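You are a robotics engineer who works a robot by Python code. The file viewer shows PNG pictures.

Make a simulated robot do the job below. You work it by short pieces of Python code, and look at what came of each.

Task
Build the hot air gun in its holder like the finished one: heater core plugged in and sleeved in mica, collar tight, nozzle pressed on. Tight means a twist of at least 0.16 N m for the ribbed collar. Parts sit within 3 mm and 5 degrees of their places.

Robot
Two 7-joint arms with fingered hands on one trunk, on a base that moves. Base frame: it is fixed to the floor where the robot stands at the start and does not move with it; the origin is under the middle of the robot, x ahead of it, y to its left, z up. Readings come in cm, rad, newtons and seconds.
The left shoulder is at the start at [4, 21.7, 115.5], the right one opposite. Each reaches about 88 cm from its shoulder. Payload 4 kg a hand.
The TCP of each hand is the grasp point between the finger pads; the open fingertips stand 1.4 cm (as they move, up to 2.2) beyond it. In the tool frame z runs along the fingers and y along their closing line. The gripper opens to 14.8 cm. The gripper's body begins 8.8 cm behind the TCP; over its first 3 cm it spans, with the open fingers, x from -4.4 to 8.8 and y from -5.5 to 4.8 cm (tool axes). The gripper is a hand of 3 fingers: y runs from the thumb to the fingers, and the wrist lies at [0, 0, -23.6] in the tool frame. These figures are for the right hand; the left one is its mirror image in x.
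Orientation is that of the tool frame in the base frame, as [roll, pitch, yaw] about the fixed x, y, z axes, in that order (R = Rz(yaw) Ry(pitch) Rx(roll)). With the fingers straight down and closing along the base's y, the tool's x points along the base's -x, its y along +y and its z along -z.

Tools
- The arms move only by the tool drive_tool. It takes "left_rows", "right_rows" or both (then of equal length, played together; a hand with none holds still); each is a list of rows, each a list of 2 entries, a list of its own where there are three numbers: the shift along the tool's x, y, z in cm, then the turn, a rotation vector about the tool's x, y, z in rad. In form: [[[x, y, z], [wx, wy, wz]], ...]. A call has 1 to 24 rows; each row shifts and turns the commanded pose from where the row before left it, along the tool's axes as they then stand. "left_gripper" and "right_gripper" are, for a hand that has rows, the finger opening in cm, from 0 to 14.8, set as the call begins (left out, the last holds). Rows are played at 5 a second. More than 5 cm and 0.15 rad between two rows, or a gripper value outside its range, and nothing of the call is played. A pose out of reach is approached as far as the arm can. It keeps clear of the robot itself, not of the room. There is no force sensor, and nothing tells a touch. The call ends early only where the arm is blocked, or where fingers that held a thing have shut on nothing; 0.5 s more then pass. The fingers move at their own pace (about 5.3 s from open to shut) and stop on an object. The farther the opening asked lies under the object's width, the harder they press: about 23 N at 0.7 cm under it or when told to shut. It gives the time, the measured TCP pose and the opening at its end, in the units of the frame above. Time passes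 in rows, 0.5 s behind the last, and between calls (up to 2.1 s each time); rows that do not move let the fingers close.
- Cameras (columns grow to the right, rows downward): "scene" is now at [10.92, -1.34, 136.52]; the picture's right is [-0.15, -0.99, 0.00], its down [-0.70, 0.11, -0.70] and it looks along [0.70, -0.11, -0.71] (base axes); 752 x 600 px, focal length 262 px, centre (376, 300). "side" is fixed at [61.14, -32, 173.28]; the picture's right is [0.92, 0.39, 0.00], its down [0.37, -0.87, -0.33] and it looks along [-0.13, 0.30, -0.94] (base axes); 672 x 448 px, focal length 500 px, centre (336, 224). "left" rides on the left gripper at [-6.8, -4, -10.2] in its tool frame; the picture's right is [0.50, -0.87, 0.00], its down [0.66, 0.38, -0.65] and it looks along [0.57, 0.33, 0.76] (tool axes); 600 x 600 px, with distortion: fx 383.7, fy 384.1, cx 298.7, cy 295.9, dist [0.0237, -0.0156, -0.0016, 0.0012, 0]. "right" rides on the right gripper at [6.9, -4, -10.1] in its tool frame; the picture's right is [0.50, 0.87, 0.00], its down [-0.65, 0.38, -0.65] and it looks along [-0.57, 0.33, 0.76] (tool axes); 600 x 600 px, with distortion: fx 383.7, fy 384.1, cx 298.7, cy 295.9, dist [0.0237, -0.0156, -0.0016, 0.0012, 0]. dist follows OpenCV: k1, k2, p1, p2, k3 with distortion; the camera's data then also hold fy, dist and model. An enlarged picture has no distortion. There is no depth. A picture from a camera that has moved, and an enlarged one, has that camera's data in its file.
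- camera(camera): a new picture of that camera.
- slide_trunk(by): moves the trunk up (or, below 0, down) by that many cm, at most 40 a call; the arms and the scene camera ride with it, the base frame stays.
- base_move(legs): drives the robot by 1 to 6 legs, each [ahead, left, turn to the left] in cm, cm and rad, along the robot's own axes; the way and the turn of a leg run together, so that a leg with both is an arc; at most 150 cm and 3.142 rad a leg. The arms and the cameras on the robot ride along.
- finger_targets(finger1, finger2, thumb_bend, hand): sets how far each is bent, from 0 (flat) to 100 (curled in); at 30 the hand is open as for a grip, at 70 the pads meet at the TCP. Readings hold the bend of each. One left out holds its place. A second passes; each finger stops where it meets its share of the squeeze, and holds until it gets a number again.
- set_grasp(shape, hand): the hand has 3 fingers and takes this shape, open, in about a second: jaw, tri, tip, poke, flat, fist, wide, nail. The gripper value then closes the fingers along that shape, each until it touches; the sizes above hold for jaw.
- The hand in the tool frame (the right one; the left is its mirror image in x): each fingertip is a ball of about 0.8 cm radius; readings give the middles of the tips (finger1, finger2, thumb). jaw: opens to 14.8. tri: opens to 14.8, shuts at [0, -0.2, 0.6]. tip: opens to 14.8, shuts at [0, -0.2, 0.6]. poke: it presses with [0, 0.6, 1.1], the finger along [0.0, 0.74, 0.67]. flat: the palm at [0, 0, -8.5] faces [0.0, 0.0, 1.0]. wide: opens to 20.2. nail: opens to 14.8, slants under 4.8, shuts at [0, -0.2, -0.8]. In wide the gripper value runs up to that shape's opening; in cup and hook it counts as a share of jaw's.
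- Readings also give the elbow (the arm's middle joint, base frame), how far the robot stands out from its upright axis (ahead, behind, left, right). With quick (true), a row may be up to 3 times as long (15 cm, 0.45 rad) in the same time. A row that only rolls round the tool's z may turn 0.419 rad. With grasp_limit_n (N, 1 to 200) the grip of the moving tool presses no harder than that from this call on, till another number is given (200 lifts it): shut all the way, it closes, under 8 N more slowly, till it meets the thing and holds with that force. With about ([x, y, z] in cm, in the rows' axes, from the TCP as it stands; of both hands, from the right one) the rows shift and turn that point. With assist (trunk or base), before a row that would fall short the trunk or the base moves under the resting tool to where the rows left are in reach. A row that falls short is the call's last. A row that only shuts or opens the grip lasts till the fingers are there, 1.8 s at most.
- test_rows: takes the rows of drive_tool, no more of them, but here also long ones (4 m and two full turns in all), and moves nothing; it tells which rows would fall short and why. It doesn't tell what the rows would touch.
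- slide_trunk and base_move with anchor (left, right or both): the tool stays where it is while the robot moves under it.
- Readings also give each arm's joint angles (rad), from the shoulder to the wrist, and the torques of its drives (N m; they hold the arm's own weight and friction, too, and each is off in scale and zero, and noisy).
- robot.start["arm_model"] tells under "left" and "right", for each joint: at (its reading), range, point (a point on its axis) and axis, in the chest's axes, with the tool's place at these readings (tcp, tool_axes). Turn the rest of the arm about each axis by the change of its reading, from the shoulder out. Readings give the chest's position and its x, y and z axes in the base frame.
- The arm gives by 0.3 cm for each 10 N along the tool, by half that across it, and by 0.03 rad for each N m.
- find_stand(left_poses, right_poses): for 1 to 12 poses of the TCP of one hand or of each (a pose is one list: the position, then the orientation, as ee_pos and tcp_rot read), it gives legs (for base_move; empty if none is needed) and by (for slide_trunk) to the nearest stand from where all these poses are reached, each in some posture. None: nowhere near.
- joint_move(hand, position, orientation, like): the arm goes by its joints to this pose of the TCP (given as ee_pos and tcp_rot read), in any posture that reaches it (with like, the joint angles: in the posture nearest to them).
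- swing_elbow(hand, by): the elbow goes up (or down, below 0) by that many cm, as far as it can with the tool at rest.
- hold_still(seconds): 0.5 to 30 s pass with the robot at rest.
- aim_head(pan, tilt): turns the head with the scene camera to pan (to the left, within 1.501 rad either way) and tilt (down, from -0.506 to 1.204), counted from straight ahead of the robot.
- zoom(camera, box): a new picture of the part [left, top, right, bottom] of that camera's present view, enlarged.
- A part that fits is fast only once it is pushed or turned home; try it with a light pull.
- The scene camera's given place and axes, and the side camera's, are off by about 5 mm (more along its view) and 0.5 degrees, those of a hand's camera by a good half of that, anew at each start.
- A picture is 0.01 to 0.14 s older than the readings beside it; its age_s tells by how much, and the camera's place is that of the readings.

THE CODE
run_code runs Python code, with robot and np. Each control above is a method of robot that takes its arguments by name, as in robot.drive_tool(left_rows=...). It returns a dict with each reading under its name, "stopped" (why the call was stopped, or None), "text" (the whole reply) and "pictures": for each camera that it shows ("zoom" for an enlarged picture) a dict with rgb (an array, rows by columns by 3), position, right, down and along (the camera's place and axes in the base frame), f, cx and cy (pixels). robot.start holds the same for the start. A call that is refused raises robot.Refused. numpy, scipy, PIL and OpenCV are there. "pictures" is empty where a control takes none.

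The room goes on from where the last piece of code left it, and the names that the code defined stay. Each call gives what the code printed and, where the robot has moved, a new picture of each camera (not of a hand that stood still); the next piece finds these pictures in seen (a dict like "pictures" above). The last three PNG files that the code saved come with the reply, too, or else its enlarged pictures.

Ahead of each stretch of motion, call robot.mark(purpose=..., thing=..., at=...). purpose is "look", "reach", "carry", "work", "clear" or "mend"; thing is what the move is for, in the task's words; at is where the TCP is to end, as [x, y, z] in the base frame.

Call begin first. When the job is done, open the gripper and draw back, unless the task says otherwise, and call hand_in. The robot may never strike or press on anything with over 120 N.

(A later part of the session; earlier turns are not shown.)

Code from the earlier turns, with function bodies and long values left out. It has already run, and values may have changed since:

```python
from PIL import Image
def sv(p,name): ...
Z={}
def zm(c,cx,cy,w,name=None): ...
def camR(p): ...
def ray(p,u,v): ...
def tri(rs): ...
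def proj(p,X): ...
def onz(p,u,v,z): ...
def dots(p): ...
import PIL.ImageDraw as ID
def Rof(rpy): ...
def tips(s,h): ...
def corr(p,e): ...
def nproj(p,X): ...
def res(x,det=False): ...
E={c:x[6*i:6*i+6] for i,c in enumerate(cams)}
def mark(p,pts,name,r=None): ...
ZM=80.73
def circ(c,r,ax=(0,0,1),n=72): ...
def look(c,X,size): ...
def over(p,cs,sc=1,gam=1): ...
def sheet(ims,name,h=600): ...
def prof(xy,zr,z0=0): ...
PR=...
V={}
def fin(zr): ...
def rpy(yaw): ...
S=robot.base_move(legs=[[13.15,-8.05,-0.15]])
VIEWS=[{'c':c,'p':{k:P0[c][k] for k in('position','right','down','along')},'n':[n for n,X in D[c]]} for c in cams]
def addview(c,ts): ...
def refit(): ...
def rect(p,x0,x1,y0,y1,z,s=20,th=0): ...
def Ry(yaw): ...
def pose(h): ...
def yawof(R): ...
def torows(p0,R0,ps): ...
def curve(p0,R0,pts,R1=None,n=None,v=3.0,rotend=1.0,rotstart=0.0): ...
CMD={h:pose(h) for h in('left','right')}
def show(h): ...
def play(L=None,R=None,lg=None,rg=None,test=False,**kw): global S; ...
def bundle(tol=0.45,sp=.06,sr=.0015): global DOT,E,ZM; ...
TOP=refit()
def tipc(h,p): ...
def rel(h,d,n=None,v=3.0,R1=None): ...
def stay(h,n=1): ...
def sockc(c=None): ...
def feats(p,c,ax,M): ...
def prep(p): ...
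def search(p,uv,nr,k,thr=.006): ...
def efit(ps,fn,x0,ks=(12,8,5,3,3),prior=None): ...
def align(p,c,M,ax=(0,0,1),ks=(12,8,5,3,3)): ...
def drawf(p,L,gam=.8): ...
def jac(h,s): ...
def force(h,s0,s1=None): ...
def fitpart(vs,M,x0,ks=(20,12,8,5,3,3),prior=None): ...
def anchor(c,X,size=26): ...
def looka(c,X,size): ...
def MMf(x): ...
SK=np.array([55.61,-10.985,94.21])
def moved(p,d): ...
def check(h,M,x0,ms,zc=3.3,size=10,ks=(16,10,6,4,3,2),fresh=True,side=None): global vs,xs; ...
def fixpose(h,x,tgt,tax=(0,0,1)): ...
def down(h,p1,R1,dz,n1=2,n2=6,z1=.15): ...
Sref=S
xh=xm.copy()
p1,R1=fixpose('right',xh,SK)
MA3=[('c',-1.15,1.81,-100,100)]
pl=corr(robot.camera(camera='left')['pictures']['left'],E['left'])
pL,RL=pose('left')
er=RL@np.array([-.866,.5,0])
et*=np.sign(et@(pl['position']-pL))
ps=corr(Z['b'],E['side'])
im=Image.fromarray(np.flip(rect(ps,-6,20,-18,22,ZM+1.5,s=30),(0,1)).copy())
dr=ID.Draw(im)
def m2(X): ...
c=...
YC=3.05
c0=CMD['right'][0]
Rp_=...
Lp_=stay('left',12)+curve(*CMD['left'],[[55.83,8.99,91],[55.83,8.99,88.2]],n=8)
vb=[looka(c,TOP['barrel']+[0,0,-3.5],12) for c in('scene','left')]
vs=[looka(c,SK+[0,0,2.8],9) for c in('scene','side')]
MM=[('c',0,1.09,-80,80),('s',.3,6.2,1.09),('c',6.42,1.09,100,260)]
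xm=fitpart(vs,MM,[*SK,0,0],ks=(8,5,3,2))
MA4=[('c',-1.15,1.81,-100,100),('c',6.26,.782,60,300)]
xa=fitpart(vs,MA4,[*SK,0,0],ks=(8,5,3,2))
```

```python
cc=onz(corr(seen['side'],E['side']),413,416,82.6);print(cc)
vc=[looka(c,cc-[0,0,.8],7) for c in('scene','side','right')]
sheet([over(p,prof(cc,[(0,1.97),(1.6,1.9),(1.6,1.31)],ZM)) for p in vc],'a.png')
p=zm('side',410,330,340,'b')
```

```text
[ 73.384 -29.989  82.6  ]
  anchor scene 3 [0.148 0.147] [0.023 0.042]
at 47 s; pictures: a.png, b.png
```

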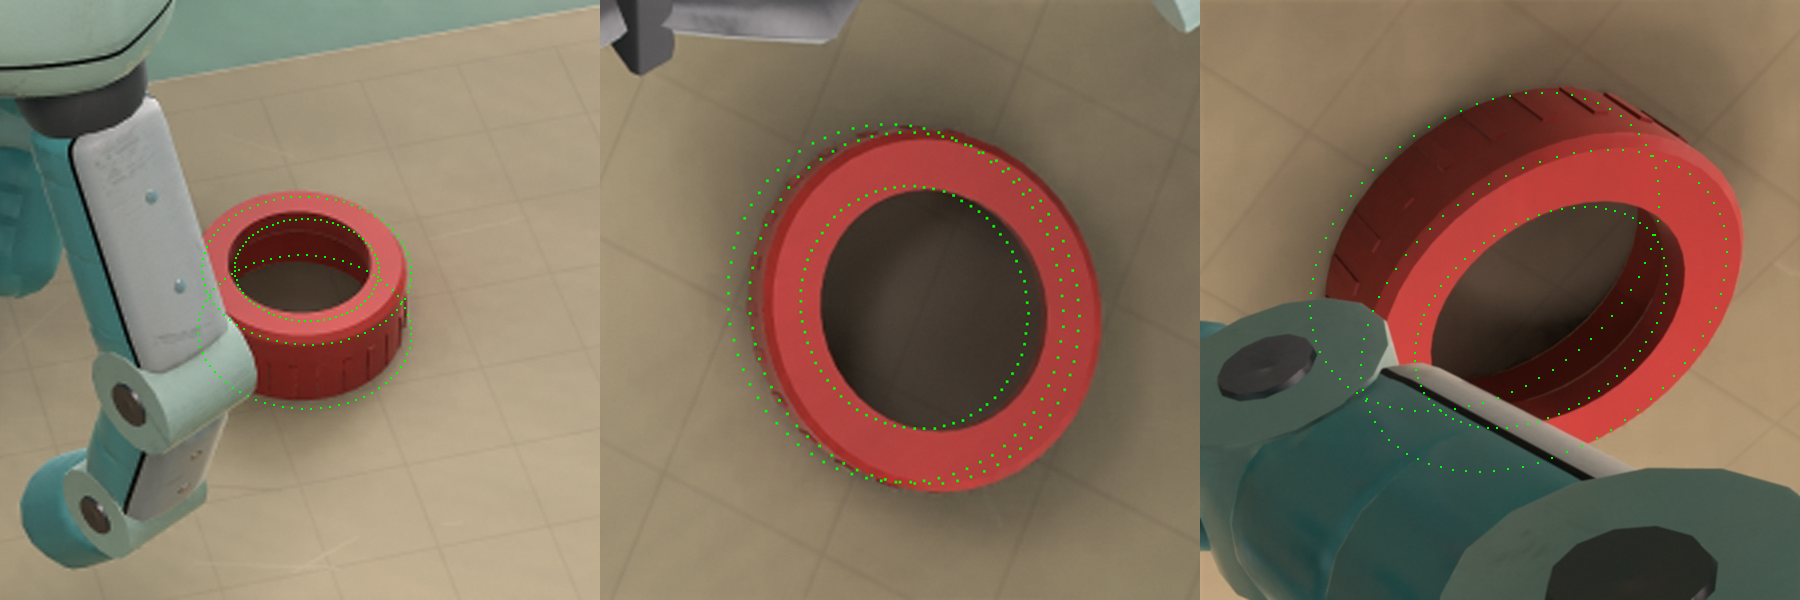

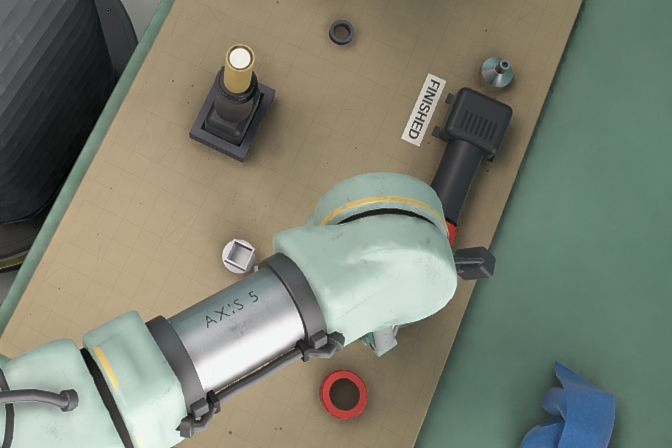

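```python
MK=[('c',1.6,1.31,-180,174),('c',1.5,1.95,120,240)]
xk=fitpart(vc[:2],MK,[73.6,-29.95,ZM,0,0],ks=(10,6,4,2),prior=[1,1,1,1e-4,1e-4])
c0=CMD['left'][0]
Lp_=curve(*CMD['left'],[[*c0[:2],102],[*c0[:2],113],[55.73,-11.27,113],[55.73,-11.27,108.5]],n=17)
Rp_=curve(*CMD['right'],[[xk[0]+.2,xk[1]-.13,87]],n=7)
play(L=Lp_,R=Rp_,test=True)
play(R=[(np.array([xk[0]+.2,xk[1]-.13,82.2]),Ry(YC))],test=True)
robot.mark(purpose='carry',thing='steel barrel',at=[55.6,-11,101.4])
play(L=Lp_,R=Rp_)
MB=[('c',0.0,1.47,-70,70),('s',1,4,1.285),('c',7.97,1.13,-180,174)]
MA5=[('c',-1.15,1.81,-100,100),('c',0.04,1.09,-80,80),('s',.3,4.5,1.09)]
xb=check('left',MB,[*SK[:2],101.3,0,0.01],ms=MA5,zc=8,size=14)
```

```text
fit n 167 med 0.02
part [ 73.603 -29.931  80.993   0.     -0.   ] rel [ 17.993 -18.946 -13.217]
every row is in reach
left fingertips at the last pose, as now bent (base frame): [[57.4, -10.9, 108.0], [54.7, -9.5, 108.1], [54.7, -12.5, 108.0]]
right fingertips at the last pose, as now bent (base frame): [[76.3, -31.9, 86.7], [70.5, -31.4, 86.7], [73.9, -26.5, 86.7]]
every row is in reach
right fingertips at the last pose, as now bent (base frame): [[76.3, -31.9, 81.9], [70.5, -31.4, 81.9], [73.9, -26.6, 81.9]]
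left t 51.3 stop None pos [ 55.55 -10.96 108.56] cmd [ 55.73 -11.27 108.5 ] z-axis [-0.003 -0.001 -1.   ] yaw -0.521 w 2.11 
  tips [[-1.54, 0.99, 0.59], [1.44, 0.84, 0.45], [0.01, -1.87, 0.59]] 
  q [1.99, 0.358, -1.566, 1.801, -1.81, 1.984, -1.143] tau [21.12, -1.37, 8.67, 0.33, -0.01, -0.2, 0.3] chest [13.11, -9.12, 115.23]
right t 51.3 stop None pos [ 73.43 -30.02  87.32] cmd [ 73.803 -30.061  87.   ] z-axis [ 0.001 -0.003 -1.   ] yaw 3.046 w 5.14 
  tips [[2.88, 1.77, 0.57], [-2.97, 1.63, 0.65], [0.06, -3.32, 0.58]] 
  q [1.602, 0.237, -1.815, 0.972, -1.92, 1.667, -1.407] tau [19.98, -0.04, 6.17, -0.6, 0.1, 0.0, 0.13] chest [13.11, -9.12, 115.23]
  anchor scene 5 [-0.187  0.289] [0.048 0.063]
  fit n 411 med 0.36
part [ 55.499 -11.072 101.523   0.019   0.008] rel [-0.122 -0.077  7.314] 
 gun [ 0.011 -0.01  -0.001  0.004 -0.004] cam [-0.003 -0.009 -0.196 -0.006  0.    -0.   ]
at 51 s; pictures: scene, right, left, side, a.png
```

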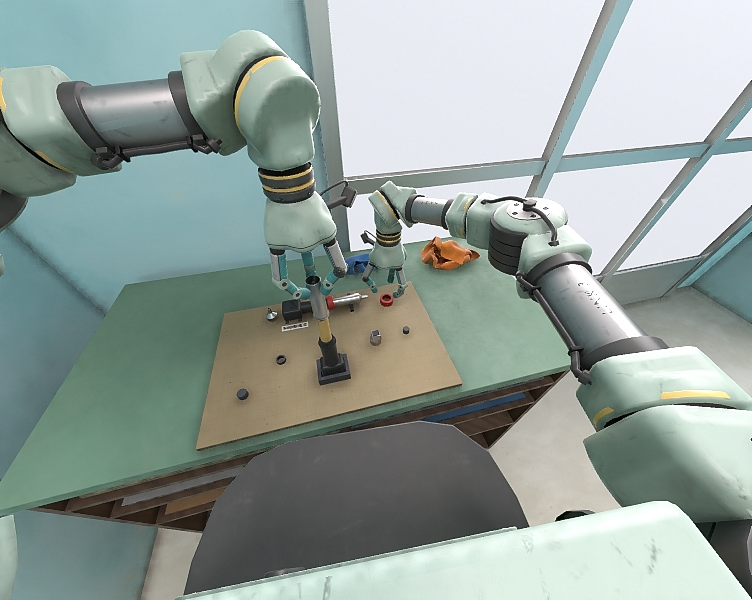

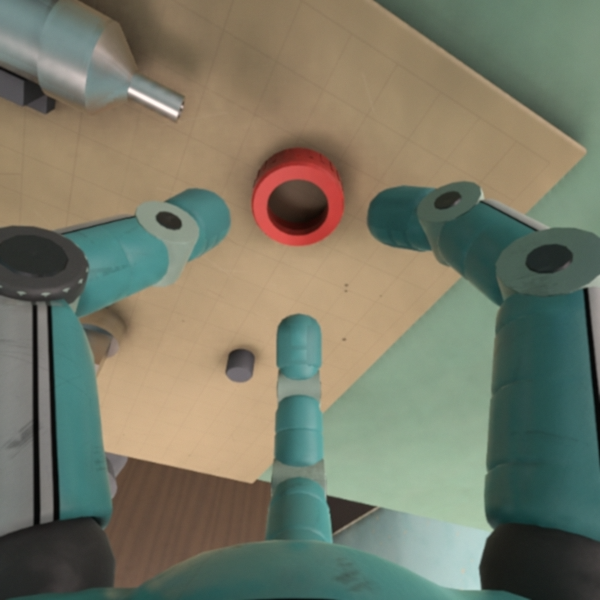

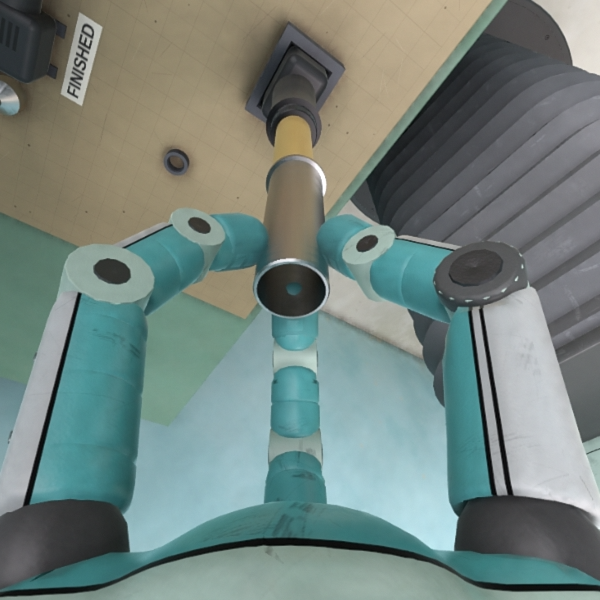

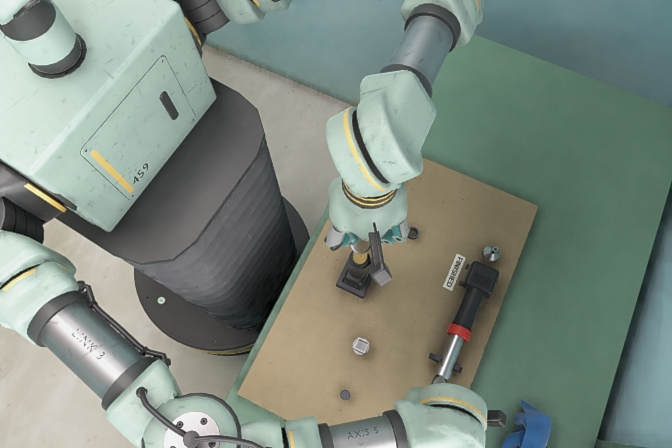

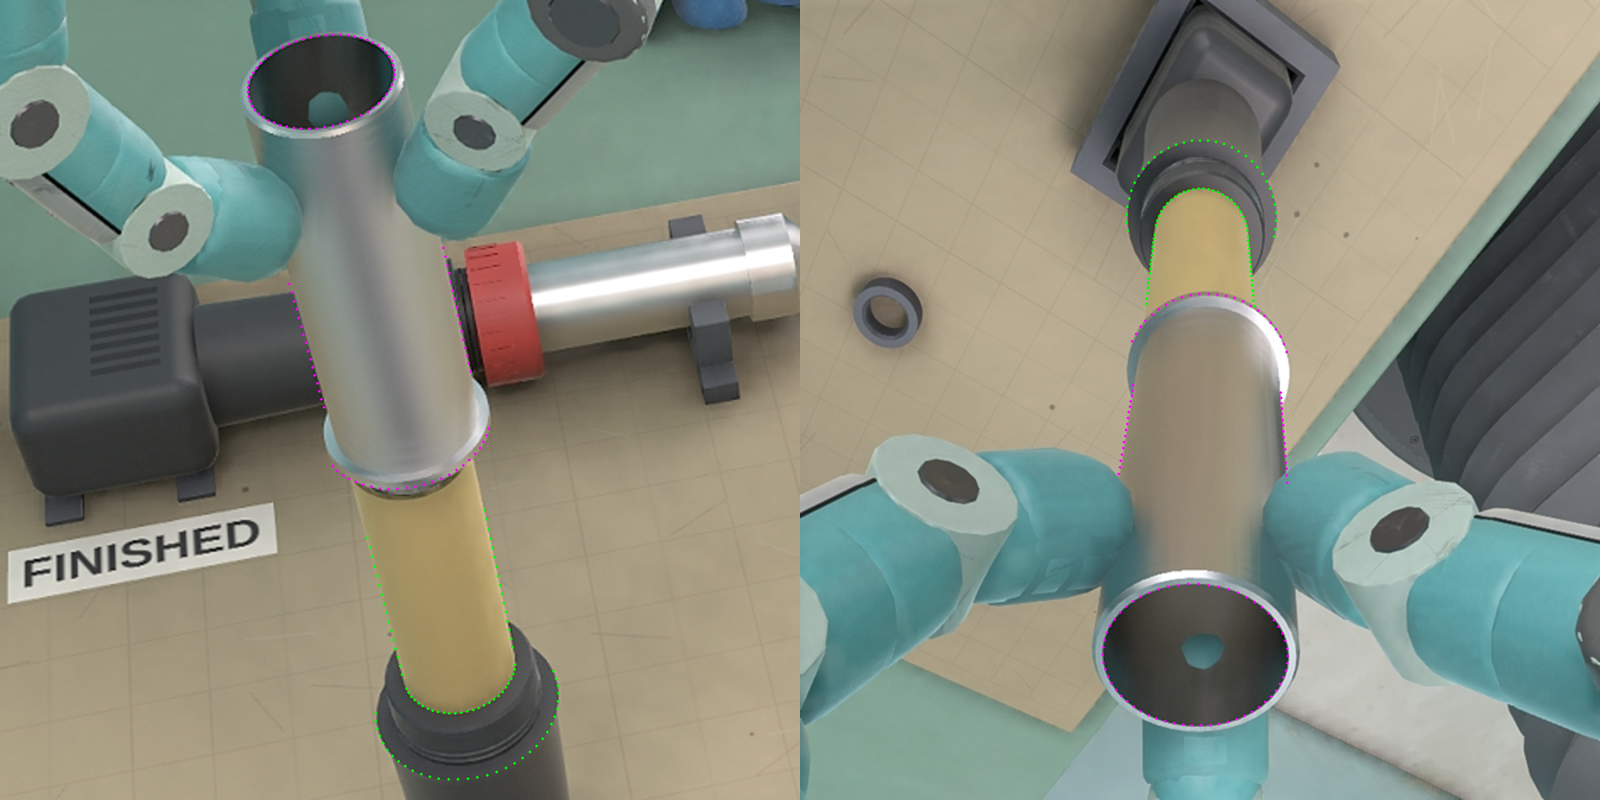

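```python
def recorr(p,i):
    c=p['cam']; q=corr(p['raw'],E[c]+(VIEWS[i]['e'] if c!='side' else 0)); q['cam']=c; return q
v0=[recorr(p,i) for i,p in enumerate(V['barrel'])]+[recorr({'raw':Z['l_bar'],'cam':'left'},3)]
def MBf(x): return [('c',x[2],x[3],-110,110),('s',1,7,x[4]),('c',x[5],x[6],-180,174)]
xb0=efit(v0,lambda p,x:feats(p,np.array([x[0],x[1],ZM]),[0,0,1],MBf(x)),[*TOP['barrel'][:2],.2,1.47,1.27,7.97,1.13],ks=(5,4,3,2)); print(xb0)
sheet([drawf(p,[(np.array([*xb0[:2],ZM]),[0,0,1],MBf(xb0))]) for p in v0],'b.png',500)
vz=[looka(c,SK+[0,0,6.5],5.5) for c in('scene','left','side')]
sheet([over(p,[]) for p in vz],'c.png',640)
```

```text
fit n 508 med 0.01
[55.705  9.157  0.197  1.446  1.258  8.022  1.121]
  anchor scene 4 [-0.2    0.209] [0.049 0.05 ]
at 51 s; pictures: b.png, c.png
```

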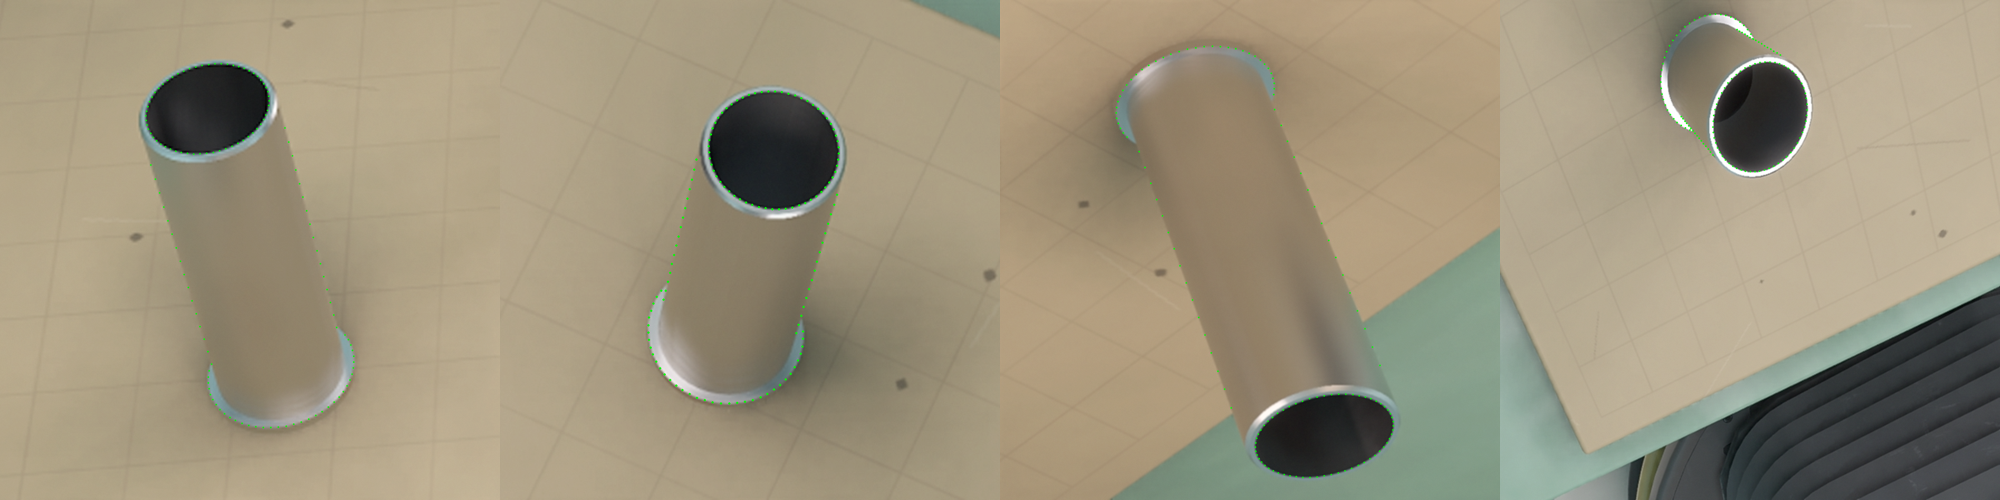

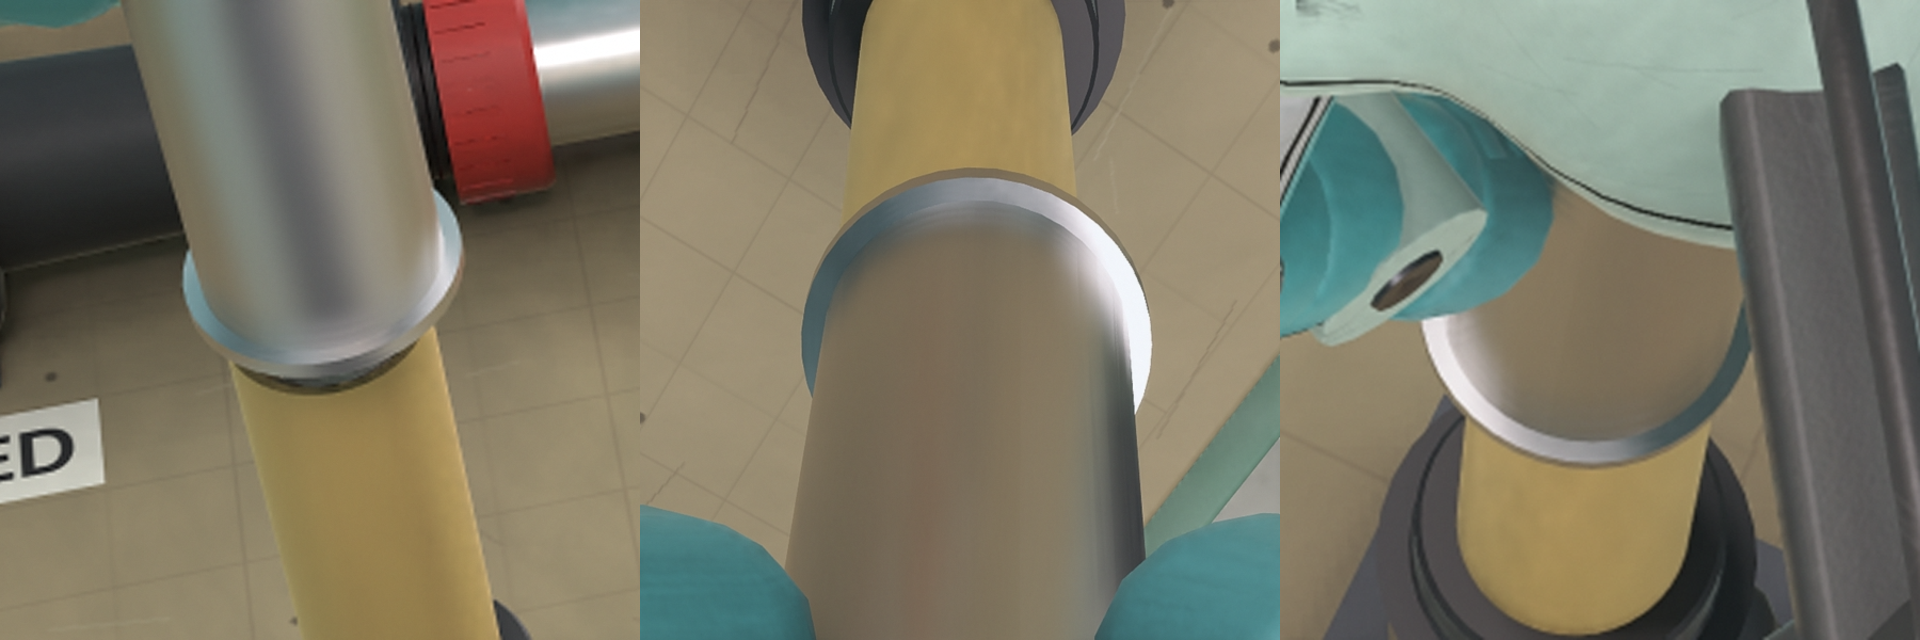

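```python
def MB(p):
    if p['cam']=='side': return [('c',.197,1.446,-75,60)]
    return [('c',.197,1.446,-105,105),('s',1,4,1.258),('c',8.02,1.121,-180,174)]
def MA5(p):
    if p['cam']=='side': return [('c',0.04,1.09,-80,80),('s',.3,3,1.09)]
    return [('c',0.04,1.09,-80,80),('s',.3,5 if p['cam']=='scene' else 4.3,1.09)]
SK0=SK.copy(); SK=np.array([55.63,-10.995,94.21])
xb=check('left',MB,[55.53,-11.06,101.4,.015,.008],ms=MA5,zc=8,size=14,ks=(6,4,3,2,2),side=True)
```

```text
anchor scene 5 [-0.182  0.297] [0.049 0.066]
  fit n 454 med 0.02
part [ 55.517 -11.094 101.468   0.017   0.012] rel [-0.118 -0.102  7.258] 
 gun [ 0.006  0.002  0.    -0.    -0.004] cam [-0.007  0.053 -0.022 -0.001 -0.    -0.   ]
at 51 s; pictures: a.png
```

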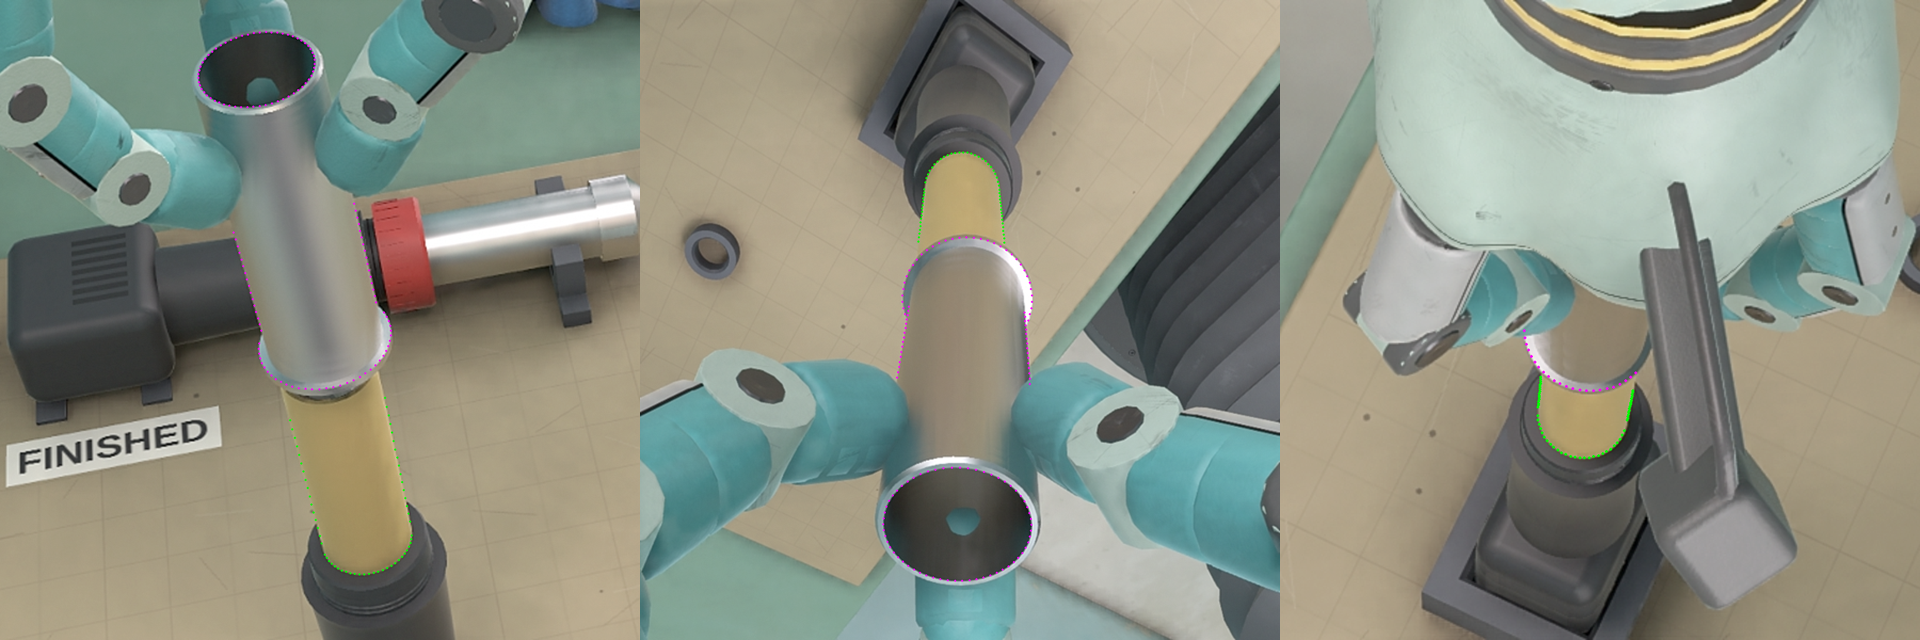

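```python
xh=xb.copy(); xh[3:]*=.8
p1,R1=fixpose('left',xh,SK+[0,-.01,0]); print(p1-CMD['left'][0])
play(L=down('left',p1,R1,.58,2,2,.3)); Sref=S
xb=check('left',MB,[*SK[:2],100.9,0,0],ms=MA5,zc=7.7,size=14,ks=(12,8,6,4,3,2,2),side=True)
```

```text
[0.018 0.022 0.001]
left t 52.5 stop None pos [ 55.46 -11.03 108.  ] cmd [ 55.748 -11.248 107.921] z-axis [ 0.016  0.005 -1.   ] yaw -0.523 w 2.11 
  tips [[-1.54, 0.99, 0.59], [1.44, 0.84, 0.45], [0.01, -1.87, 0.59]] 
  q [1.986, 0.354, -1.574, 1.819, -1.827, 1.976, -1.122] tau [20.82, -2.06, 8.97, -0.41, 0.03, -0.19, 0.21] chest [13.11, -9.12, 115.23]
  anchor scene 4 [-0.098  0.041] [0.036 0.027]
  fit n 459 med 0.02
part [ 55.656 -10.998 100.866   0.001   0.001] rel [ 0.025 -0.004  6.657] 
 gun [ 0.001  0.001 -0.    -0.    -0.002] cam [-0.007 -0.029  0.027  0.    -0.    -0.   ]
at 53 s; pictures: scene, left, side, a.png
```

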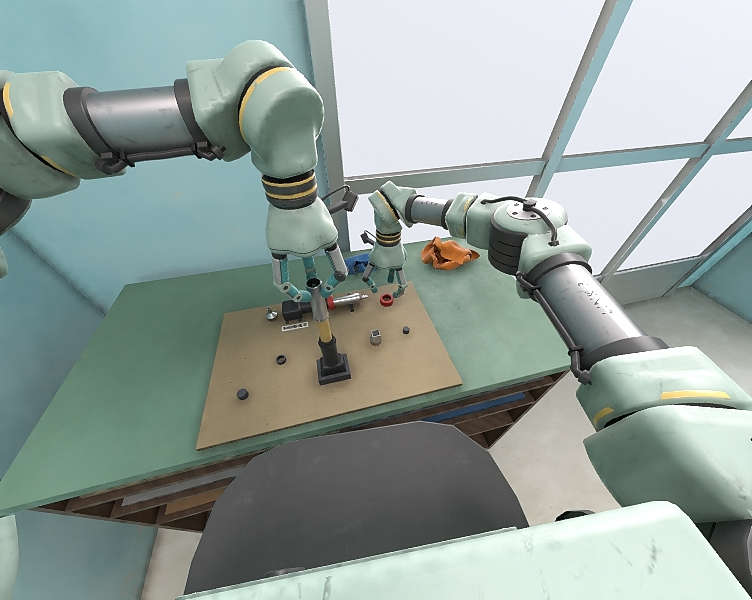

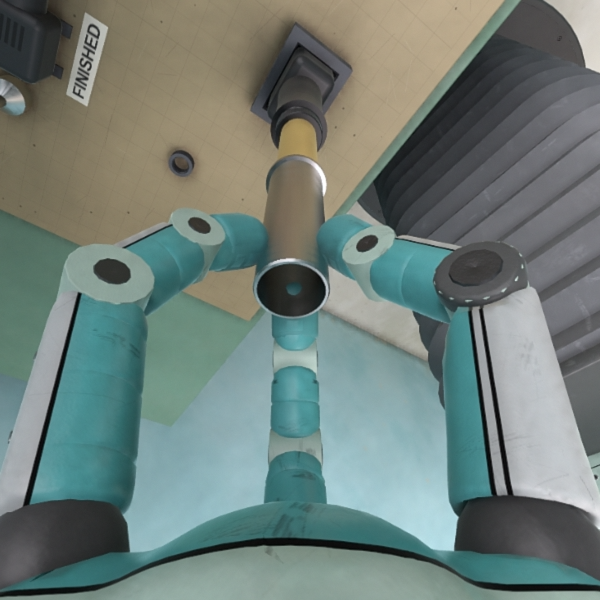

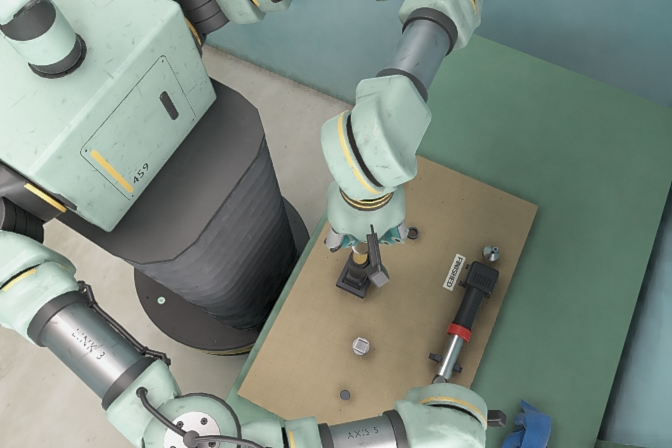

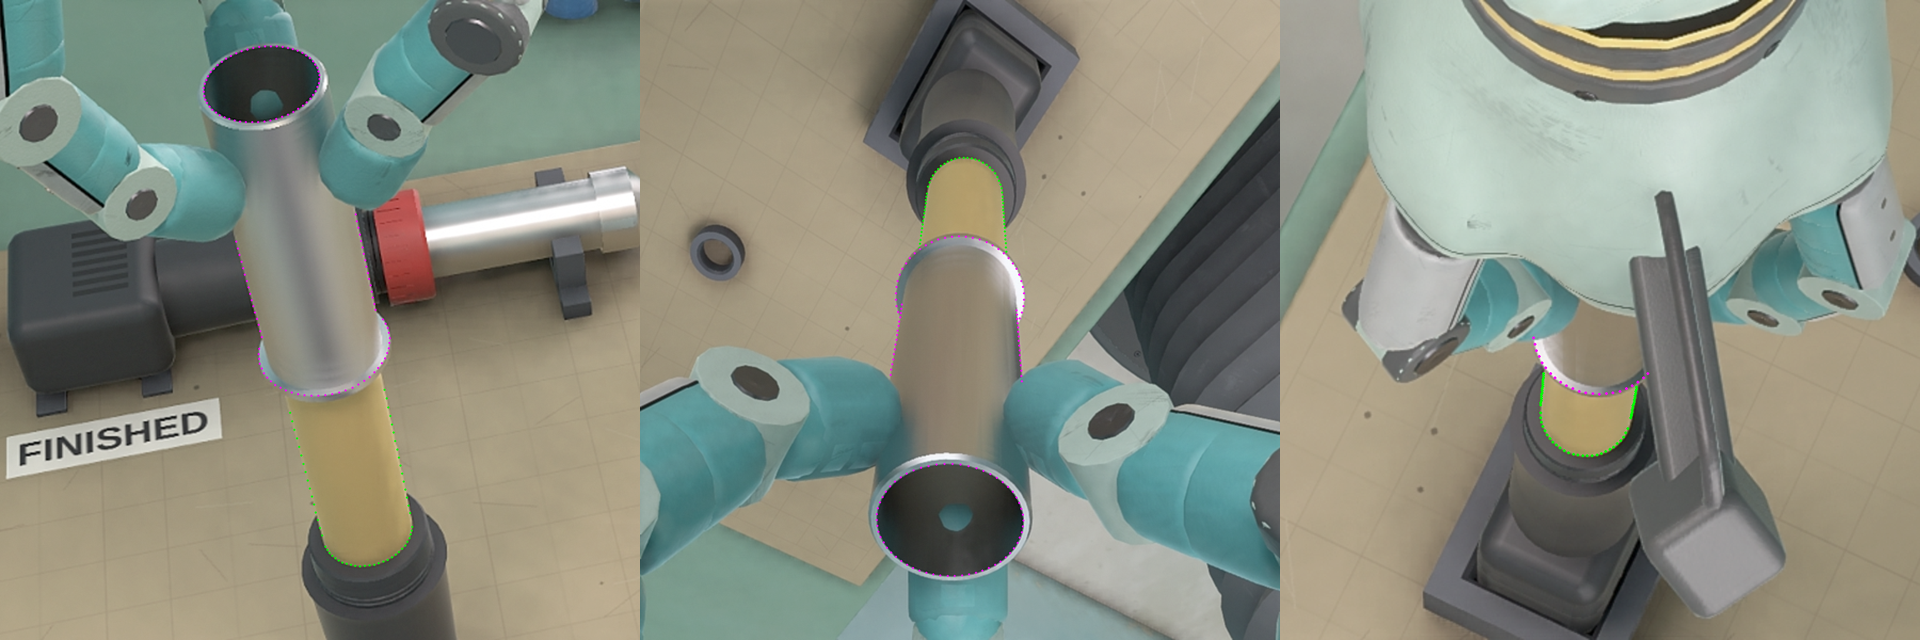

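```python
play(L=rel('left',[-.02,0,-.7],n=4)); f=force('left',Sref); print(f)
if f[2]<3:
    play(L=rel('left',[0,0,-6.03],n=11)); print(force('left',Sref))
    xb=check('left',MB,[*SK[:2],94.25,0,0],ms=MA3,zc=4,size=12,ks=(12,8,6,4,3,2,2))
else:
    xb=check('left',MB,[*SK[:2],100.6,0,0],ms=MA5,zc=7.7,size=14,ks=(12,8,6,4,3,2,2))
```

```text
left t 53.7 stop None pos [ 55.55 -11.12 107.4 ] cmd [ 55.728 -11.248 107.221] z-axis [ 0.014  0.006 -1.   ] yaw -0.523 w 1.99 
  tips [[-1.54, 0.99, 0.59], [1.57, 0.85, 0.7], [0.01, -1.87, 0.59]] 
  q [1.974, 0.356, -1.578, 1.827, -1.836, 1.965, -1.112] tau [20.99, -1.79, 8.81, 0.45, -0.02, -0.25, 0.27] chest [13.11, -9.12, 115.23]
[-0.062  0.181  1.02 ]
left t 56.0 stop None pos [ 55.59 -11.17 101.34] cmd [ 55.728 -11.248 101.191] z-axis [ 0.016  0.006 -1.   ] yaw -0.522 w 1.98 
  tips [[-1.54, 0.99, 0.59], [1.57, 0.85, 0.7], [0.01, -1.87, 0.59]] 
  q [1.864, 0.361, -1.618, 1.899, -1.911, 1.874, -1.016] tau [20.47, -2.22, 8.79, 1.52, -0.01, -0.36, 0.28] chest [13.1, -9.12, 115.24]
[0.411 1.091 2.434]
  anchor scene 7 [-0.029  0.288] [0.062 0.033]
  fit n 324 med 0.03
part [ 55.741 -11.067  94.261  -0.004  -0.008] rel [ 0.127 -0.062  0.051] 
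 gun [-0.016 -0.009  0.001 -0.    -0.   ] cam [ 0.034  0.02  -0.025  0.002  0.003  0.001]
at 56 s; pictures: scene, left, side, a.png
```

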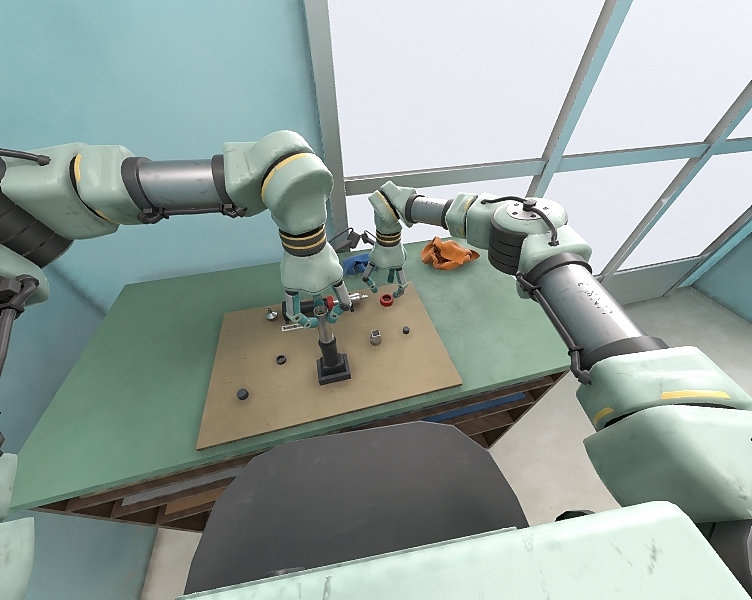

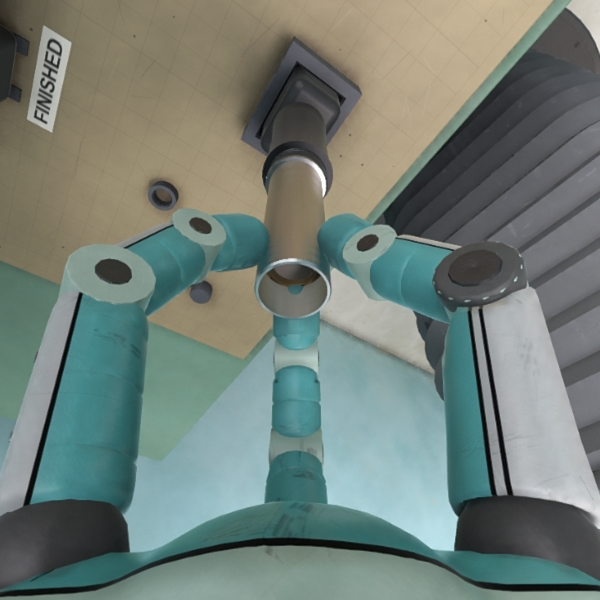

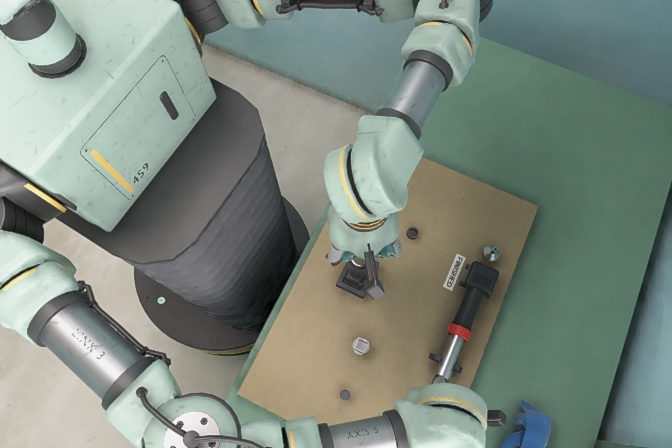

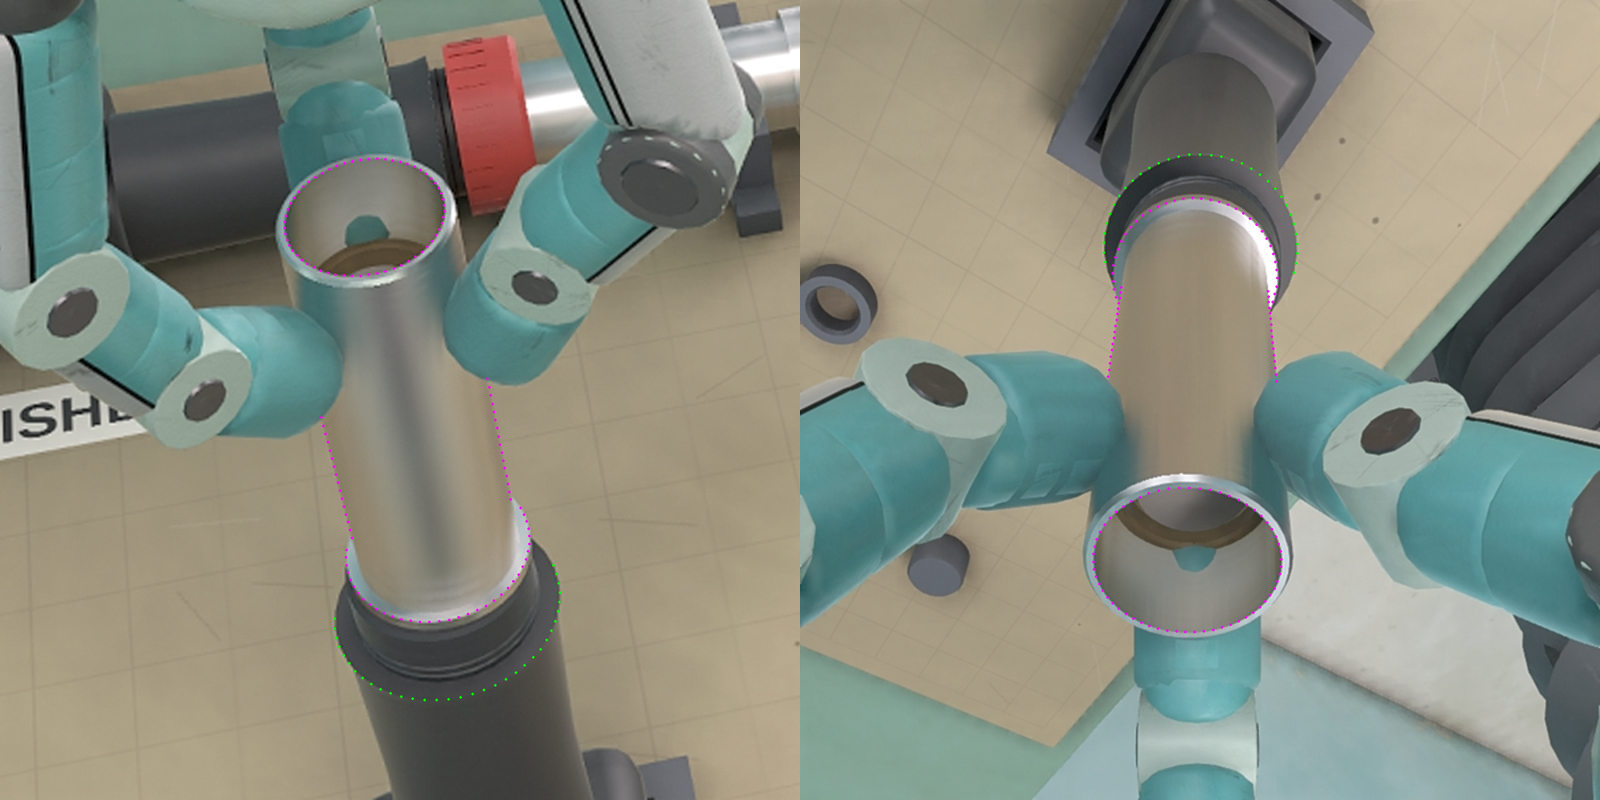

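```python
SK=np.array([55.61,-10.99,94.21])
play(L=curve(*CMD['left'],[CMD['left'][0]+[-.03,.02,.12],CMD['left'][0]+[-.10,.09,.10]],n=3)); print(force('left',Sref))
xb=check('left',MB,[*SK[:2],94.27,0,0],ms=MA3,zc=4,size=12,ks=(12,8,6,4,3,2,2))
vn=[look(c,TOP['noz']+[0,-2,-2],12) for c in('side','left')]
c=TOP['noz']
for z in (83,84.7): print(z,[onz(vn[0],u,v,z) for u,v in[(336,224)]])
sheet([over(p,prof(c,PR['noz'],ZM)) for p in vn],'b.png',800)
im=Image.fromarray(np.flip(rect(vn[0],8,20,8,20,83.5,s=60),(0,1)).copy()); dr=ID.Draw(im)
def m2(X): return ((8-X[1])*60,(83-X[0])*60)
for a in [87,207,327]:
    a=np.radians(a); e=np.array([np.cos(a),np.sin(a),0]); t=np.array([-e[1],e[0],0])
    dr.polygon([m2(c+e*1.5+t),m2(c+e*5.8+t),m2(c+e*5.8-t),m2(c+e*1.5-t)],outline='cyan')
im.save('c.png')
```

```text
left t 57.2 stop None pos [ 55.39 -11.06 101.34] cmd [ 55.628 -11.158 101.291] z-axis [ 0.015  0.005 -1.   ] yaw -0.522 w 2.05 
  tips [[-1.69, 0.88, 0.67], [1.46, 0.83, 0.49], [0.01, -1.87, 0.59]] 
  q [1.864, 0.363, -1.616, 1.906, -1.911, 1.874, -1.011] tau [21.05, -1.67, 8.4, 1.16, 0.12, -0.06, 0.22] chest [13.1, -9.12, 115.23]
[ 0.601 -0.566  1.558]
  anchor scene 7 [0.014 0.211] [0.047 0.034]
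  fit n 327 med 0.03
part [ 55.646 -11.066  94.259  -0.008  -0.001] rel [ 0.095 -0.085  0.048] 
 gun [-0.059  0.01   0.001 -0.    -0.   ] cam [-0.014 -0.015 -0.023  0.001  0.001  0.001]
Traceback (most recent call last):
  File "code42", line 4, in <module>
    vn=[look(c,TOP['noz']+[0,-2,-2],12) for c in('side','left')]
        ~~~~^^^^^^^^^^^^^^^^^^^^^^^^^^^
  File "code10", line 10, in look
    raw=zm(c,u,v,w/asp); q=corr(raw,E[c]); q['raw']=raw; q['cam']=c; return q
  File "code2", line 4, in zm
    r=robot.zoom(camera=c,box=[int(round(x)) for x in b]); p=r['pictures']['zoom']
Refused: -135 is not a number from 0 to 600
at 57 s; pictures: scene, side, a.png
```

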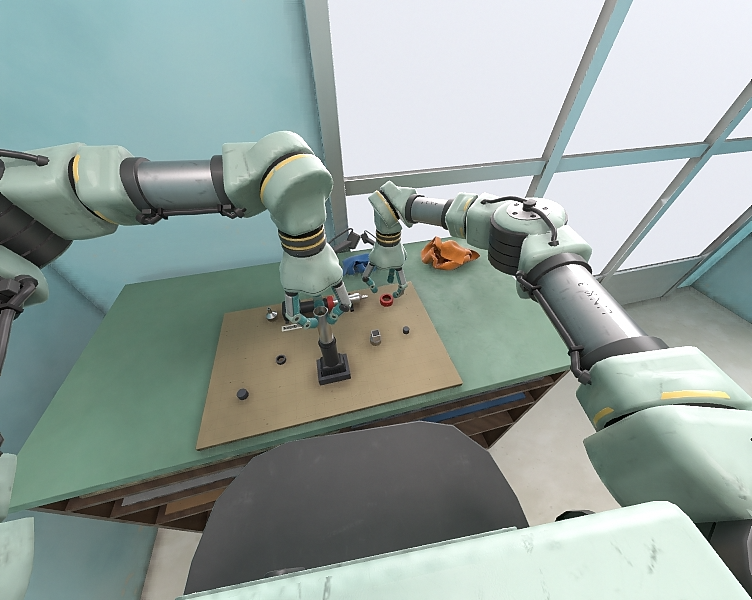

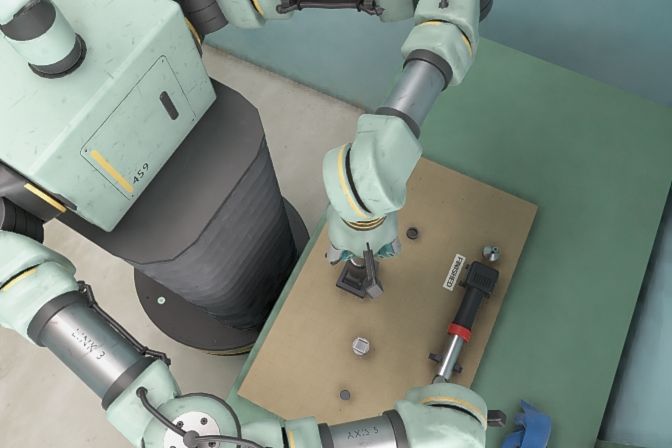

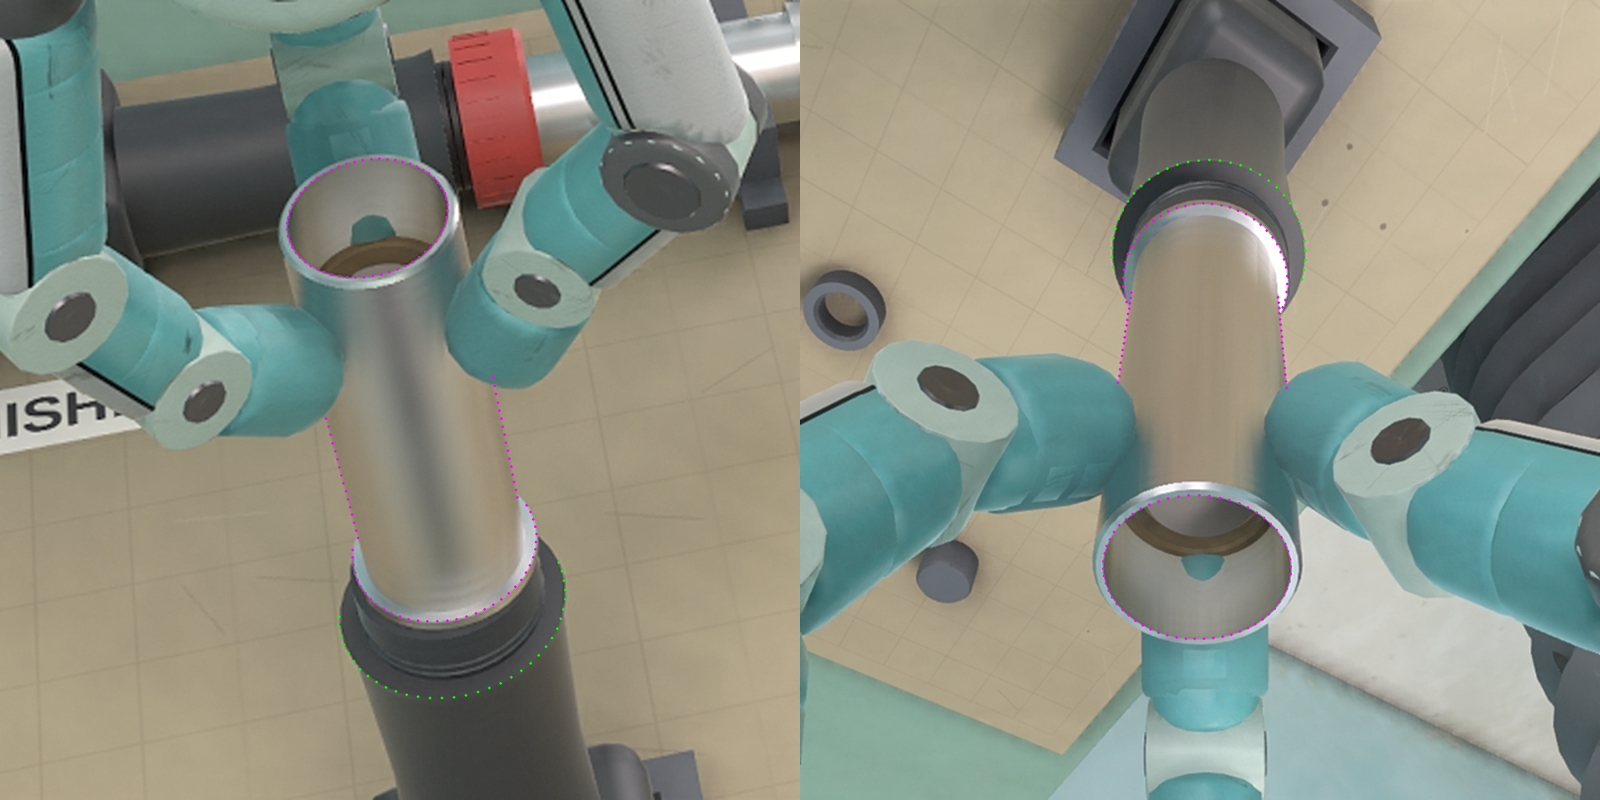

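```python
vk=[looka(c,[73.6,-29.93,82],7) for c in('scene','right')]
xk2=fitpart(vk,MK,xk,ks=(10,6,4,2),prior=[1,1,1,1e-4,1e-4])
robot.mark(purpose='clear',thing='steel barrel',at=[55.6,-11,106])
play(L=stay('left'),lg=4.0)
YN=-1.1; YC=3.665
c0=CMD['left'][0]; nx,ny=TOP['noz'][0]+.22,TOP['noz'][1]-.15
Lp_=curve(*CMD['left'],[[*c0[:2],109],[*c0[:2],111],[nx,ny,108],[nx,ny,100],[nx,ny,89.5]],Ry(YN),n=18,rotstart=.1,rotend=.9)
print(np.array([p[0] for p in Lp_[:7]]))
c1=CMD['right'][0]
Rp_=stay('right',5)+curve(*CMD['right'],[[c1[0]+.05,c1[1],82.45]],Ry(YC),n=13,rotend=.5)
if np.linalg.norm(xk2[:2]-xk[:2])<.3:
    robot.mark(purpose='reach',thing='ribbed collar',at=[73.6,-29.93,82.6])
    play(L=Lp_,R=Rp_)
    vk=[looka(c,[73.6,-29.93,82],9) for c in('scene','right')]
    sheet([over(p,prof(xk,[(0,1.97),(1.6,1.31)],ZM)+tipc('right',p)) for p in vk],'a.png',800)
```

```text
anchor scene 4 [0.234 0.092] [0.098 0.026]
  fit n 107 med 0.11
part [ 73.591 -29.918  81.009   0.     -0.   ] rel [ 17.981 -18.928 -13.201]
left t 58.5 stop None pos [ 55.39 -11.05 101.3 ] cmd [ 55.628 -11.158 101.291] z-axis [ 0.015  0.005 -1.   ] yaw -0.522 w 3.86 
  tips [[-2.44, 1.43, 0.59], [2.43, 1.32, 0.61], [-0.01, -2.83, 0.62]] 
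  q [1.864, 0.363, -1.616, 1.906, -1.911, 1.874, -1.011] tau [21.86, -2.97, 9.21, 0.99, 0.06, -0.14, 0.21] chest [13.1, -9.12, 115.23]
[[ 55.628 -11.158 101.661]
 [ 55.64  -11.151 102.714]
 [ 55.774 -11.067 104.355]
 [ 56.504 -10.616 106.315]
 [ 58.351  -9.472 107.656]
 [ 60.812  -7.949 108.057]
 [ 63.512  -6.277 107.831]]
left t 62.6 stop None pos [77.18  2.4  89.7 ] cmd [77.401  2.321 89.5  ] z-axis [-0.005 -0.006 -1.   ] yaw -1.101 w 3.86 
  tips [[-2.44, 1.43, 0.59], [2.43, 1.32, 0.61], [-0.01, -2.83, 0.62]] 
  q [1.684, 0.452, -1.878, 1.129, -1.859, 1.649, -2.379] tau [26.08, -2.55, 8.67, 1.66, 0.04, -0.2, 0.28] chest [13.13, -9.1, 115.35]
right t 62.6 stop None pos [ 73.7  -29.95  82.68] cmd [ 73.853 -30.061  82.45 ] z-axis [ 0.002 -0.007 -1.   ] yaw -2.620 w 5.14 
  tips [[2.88, 1.77, 0.57], [-2.97, 1.63, 0.65], [0.06, -3.32, 0.58]] 
  q [1.539, 0.215, -1.862, 0.927, -1.883, 1.564, -2.005] tau [19.56, 0.49, 5.81, -0.35, 0.11, 0.01, 0.14] chest [13.13, -9.1, 115.35]
  anchor scene 3 [0.076 0.028] [0.086 0.013]
at 63 s; pictures: scene, right, left, side, a.png
```

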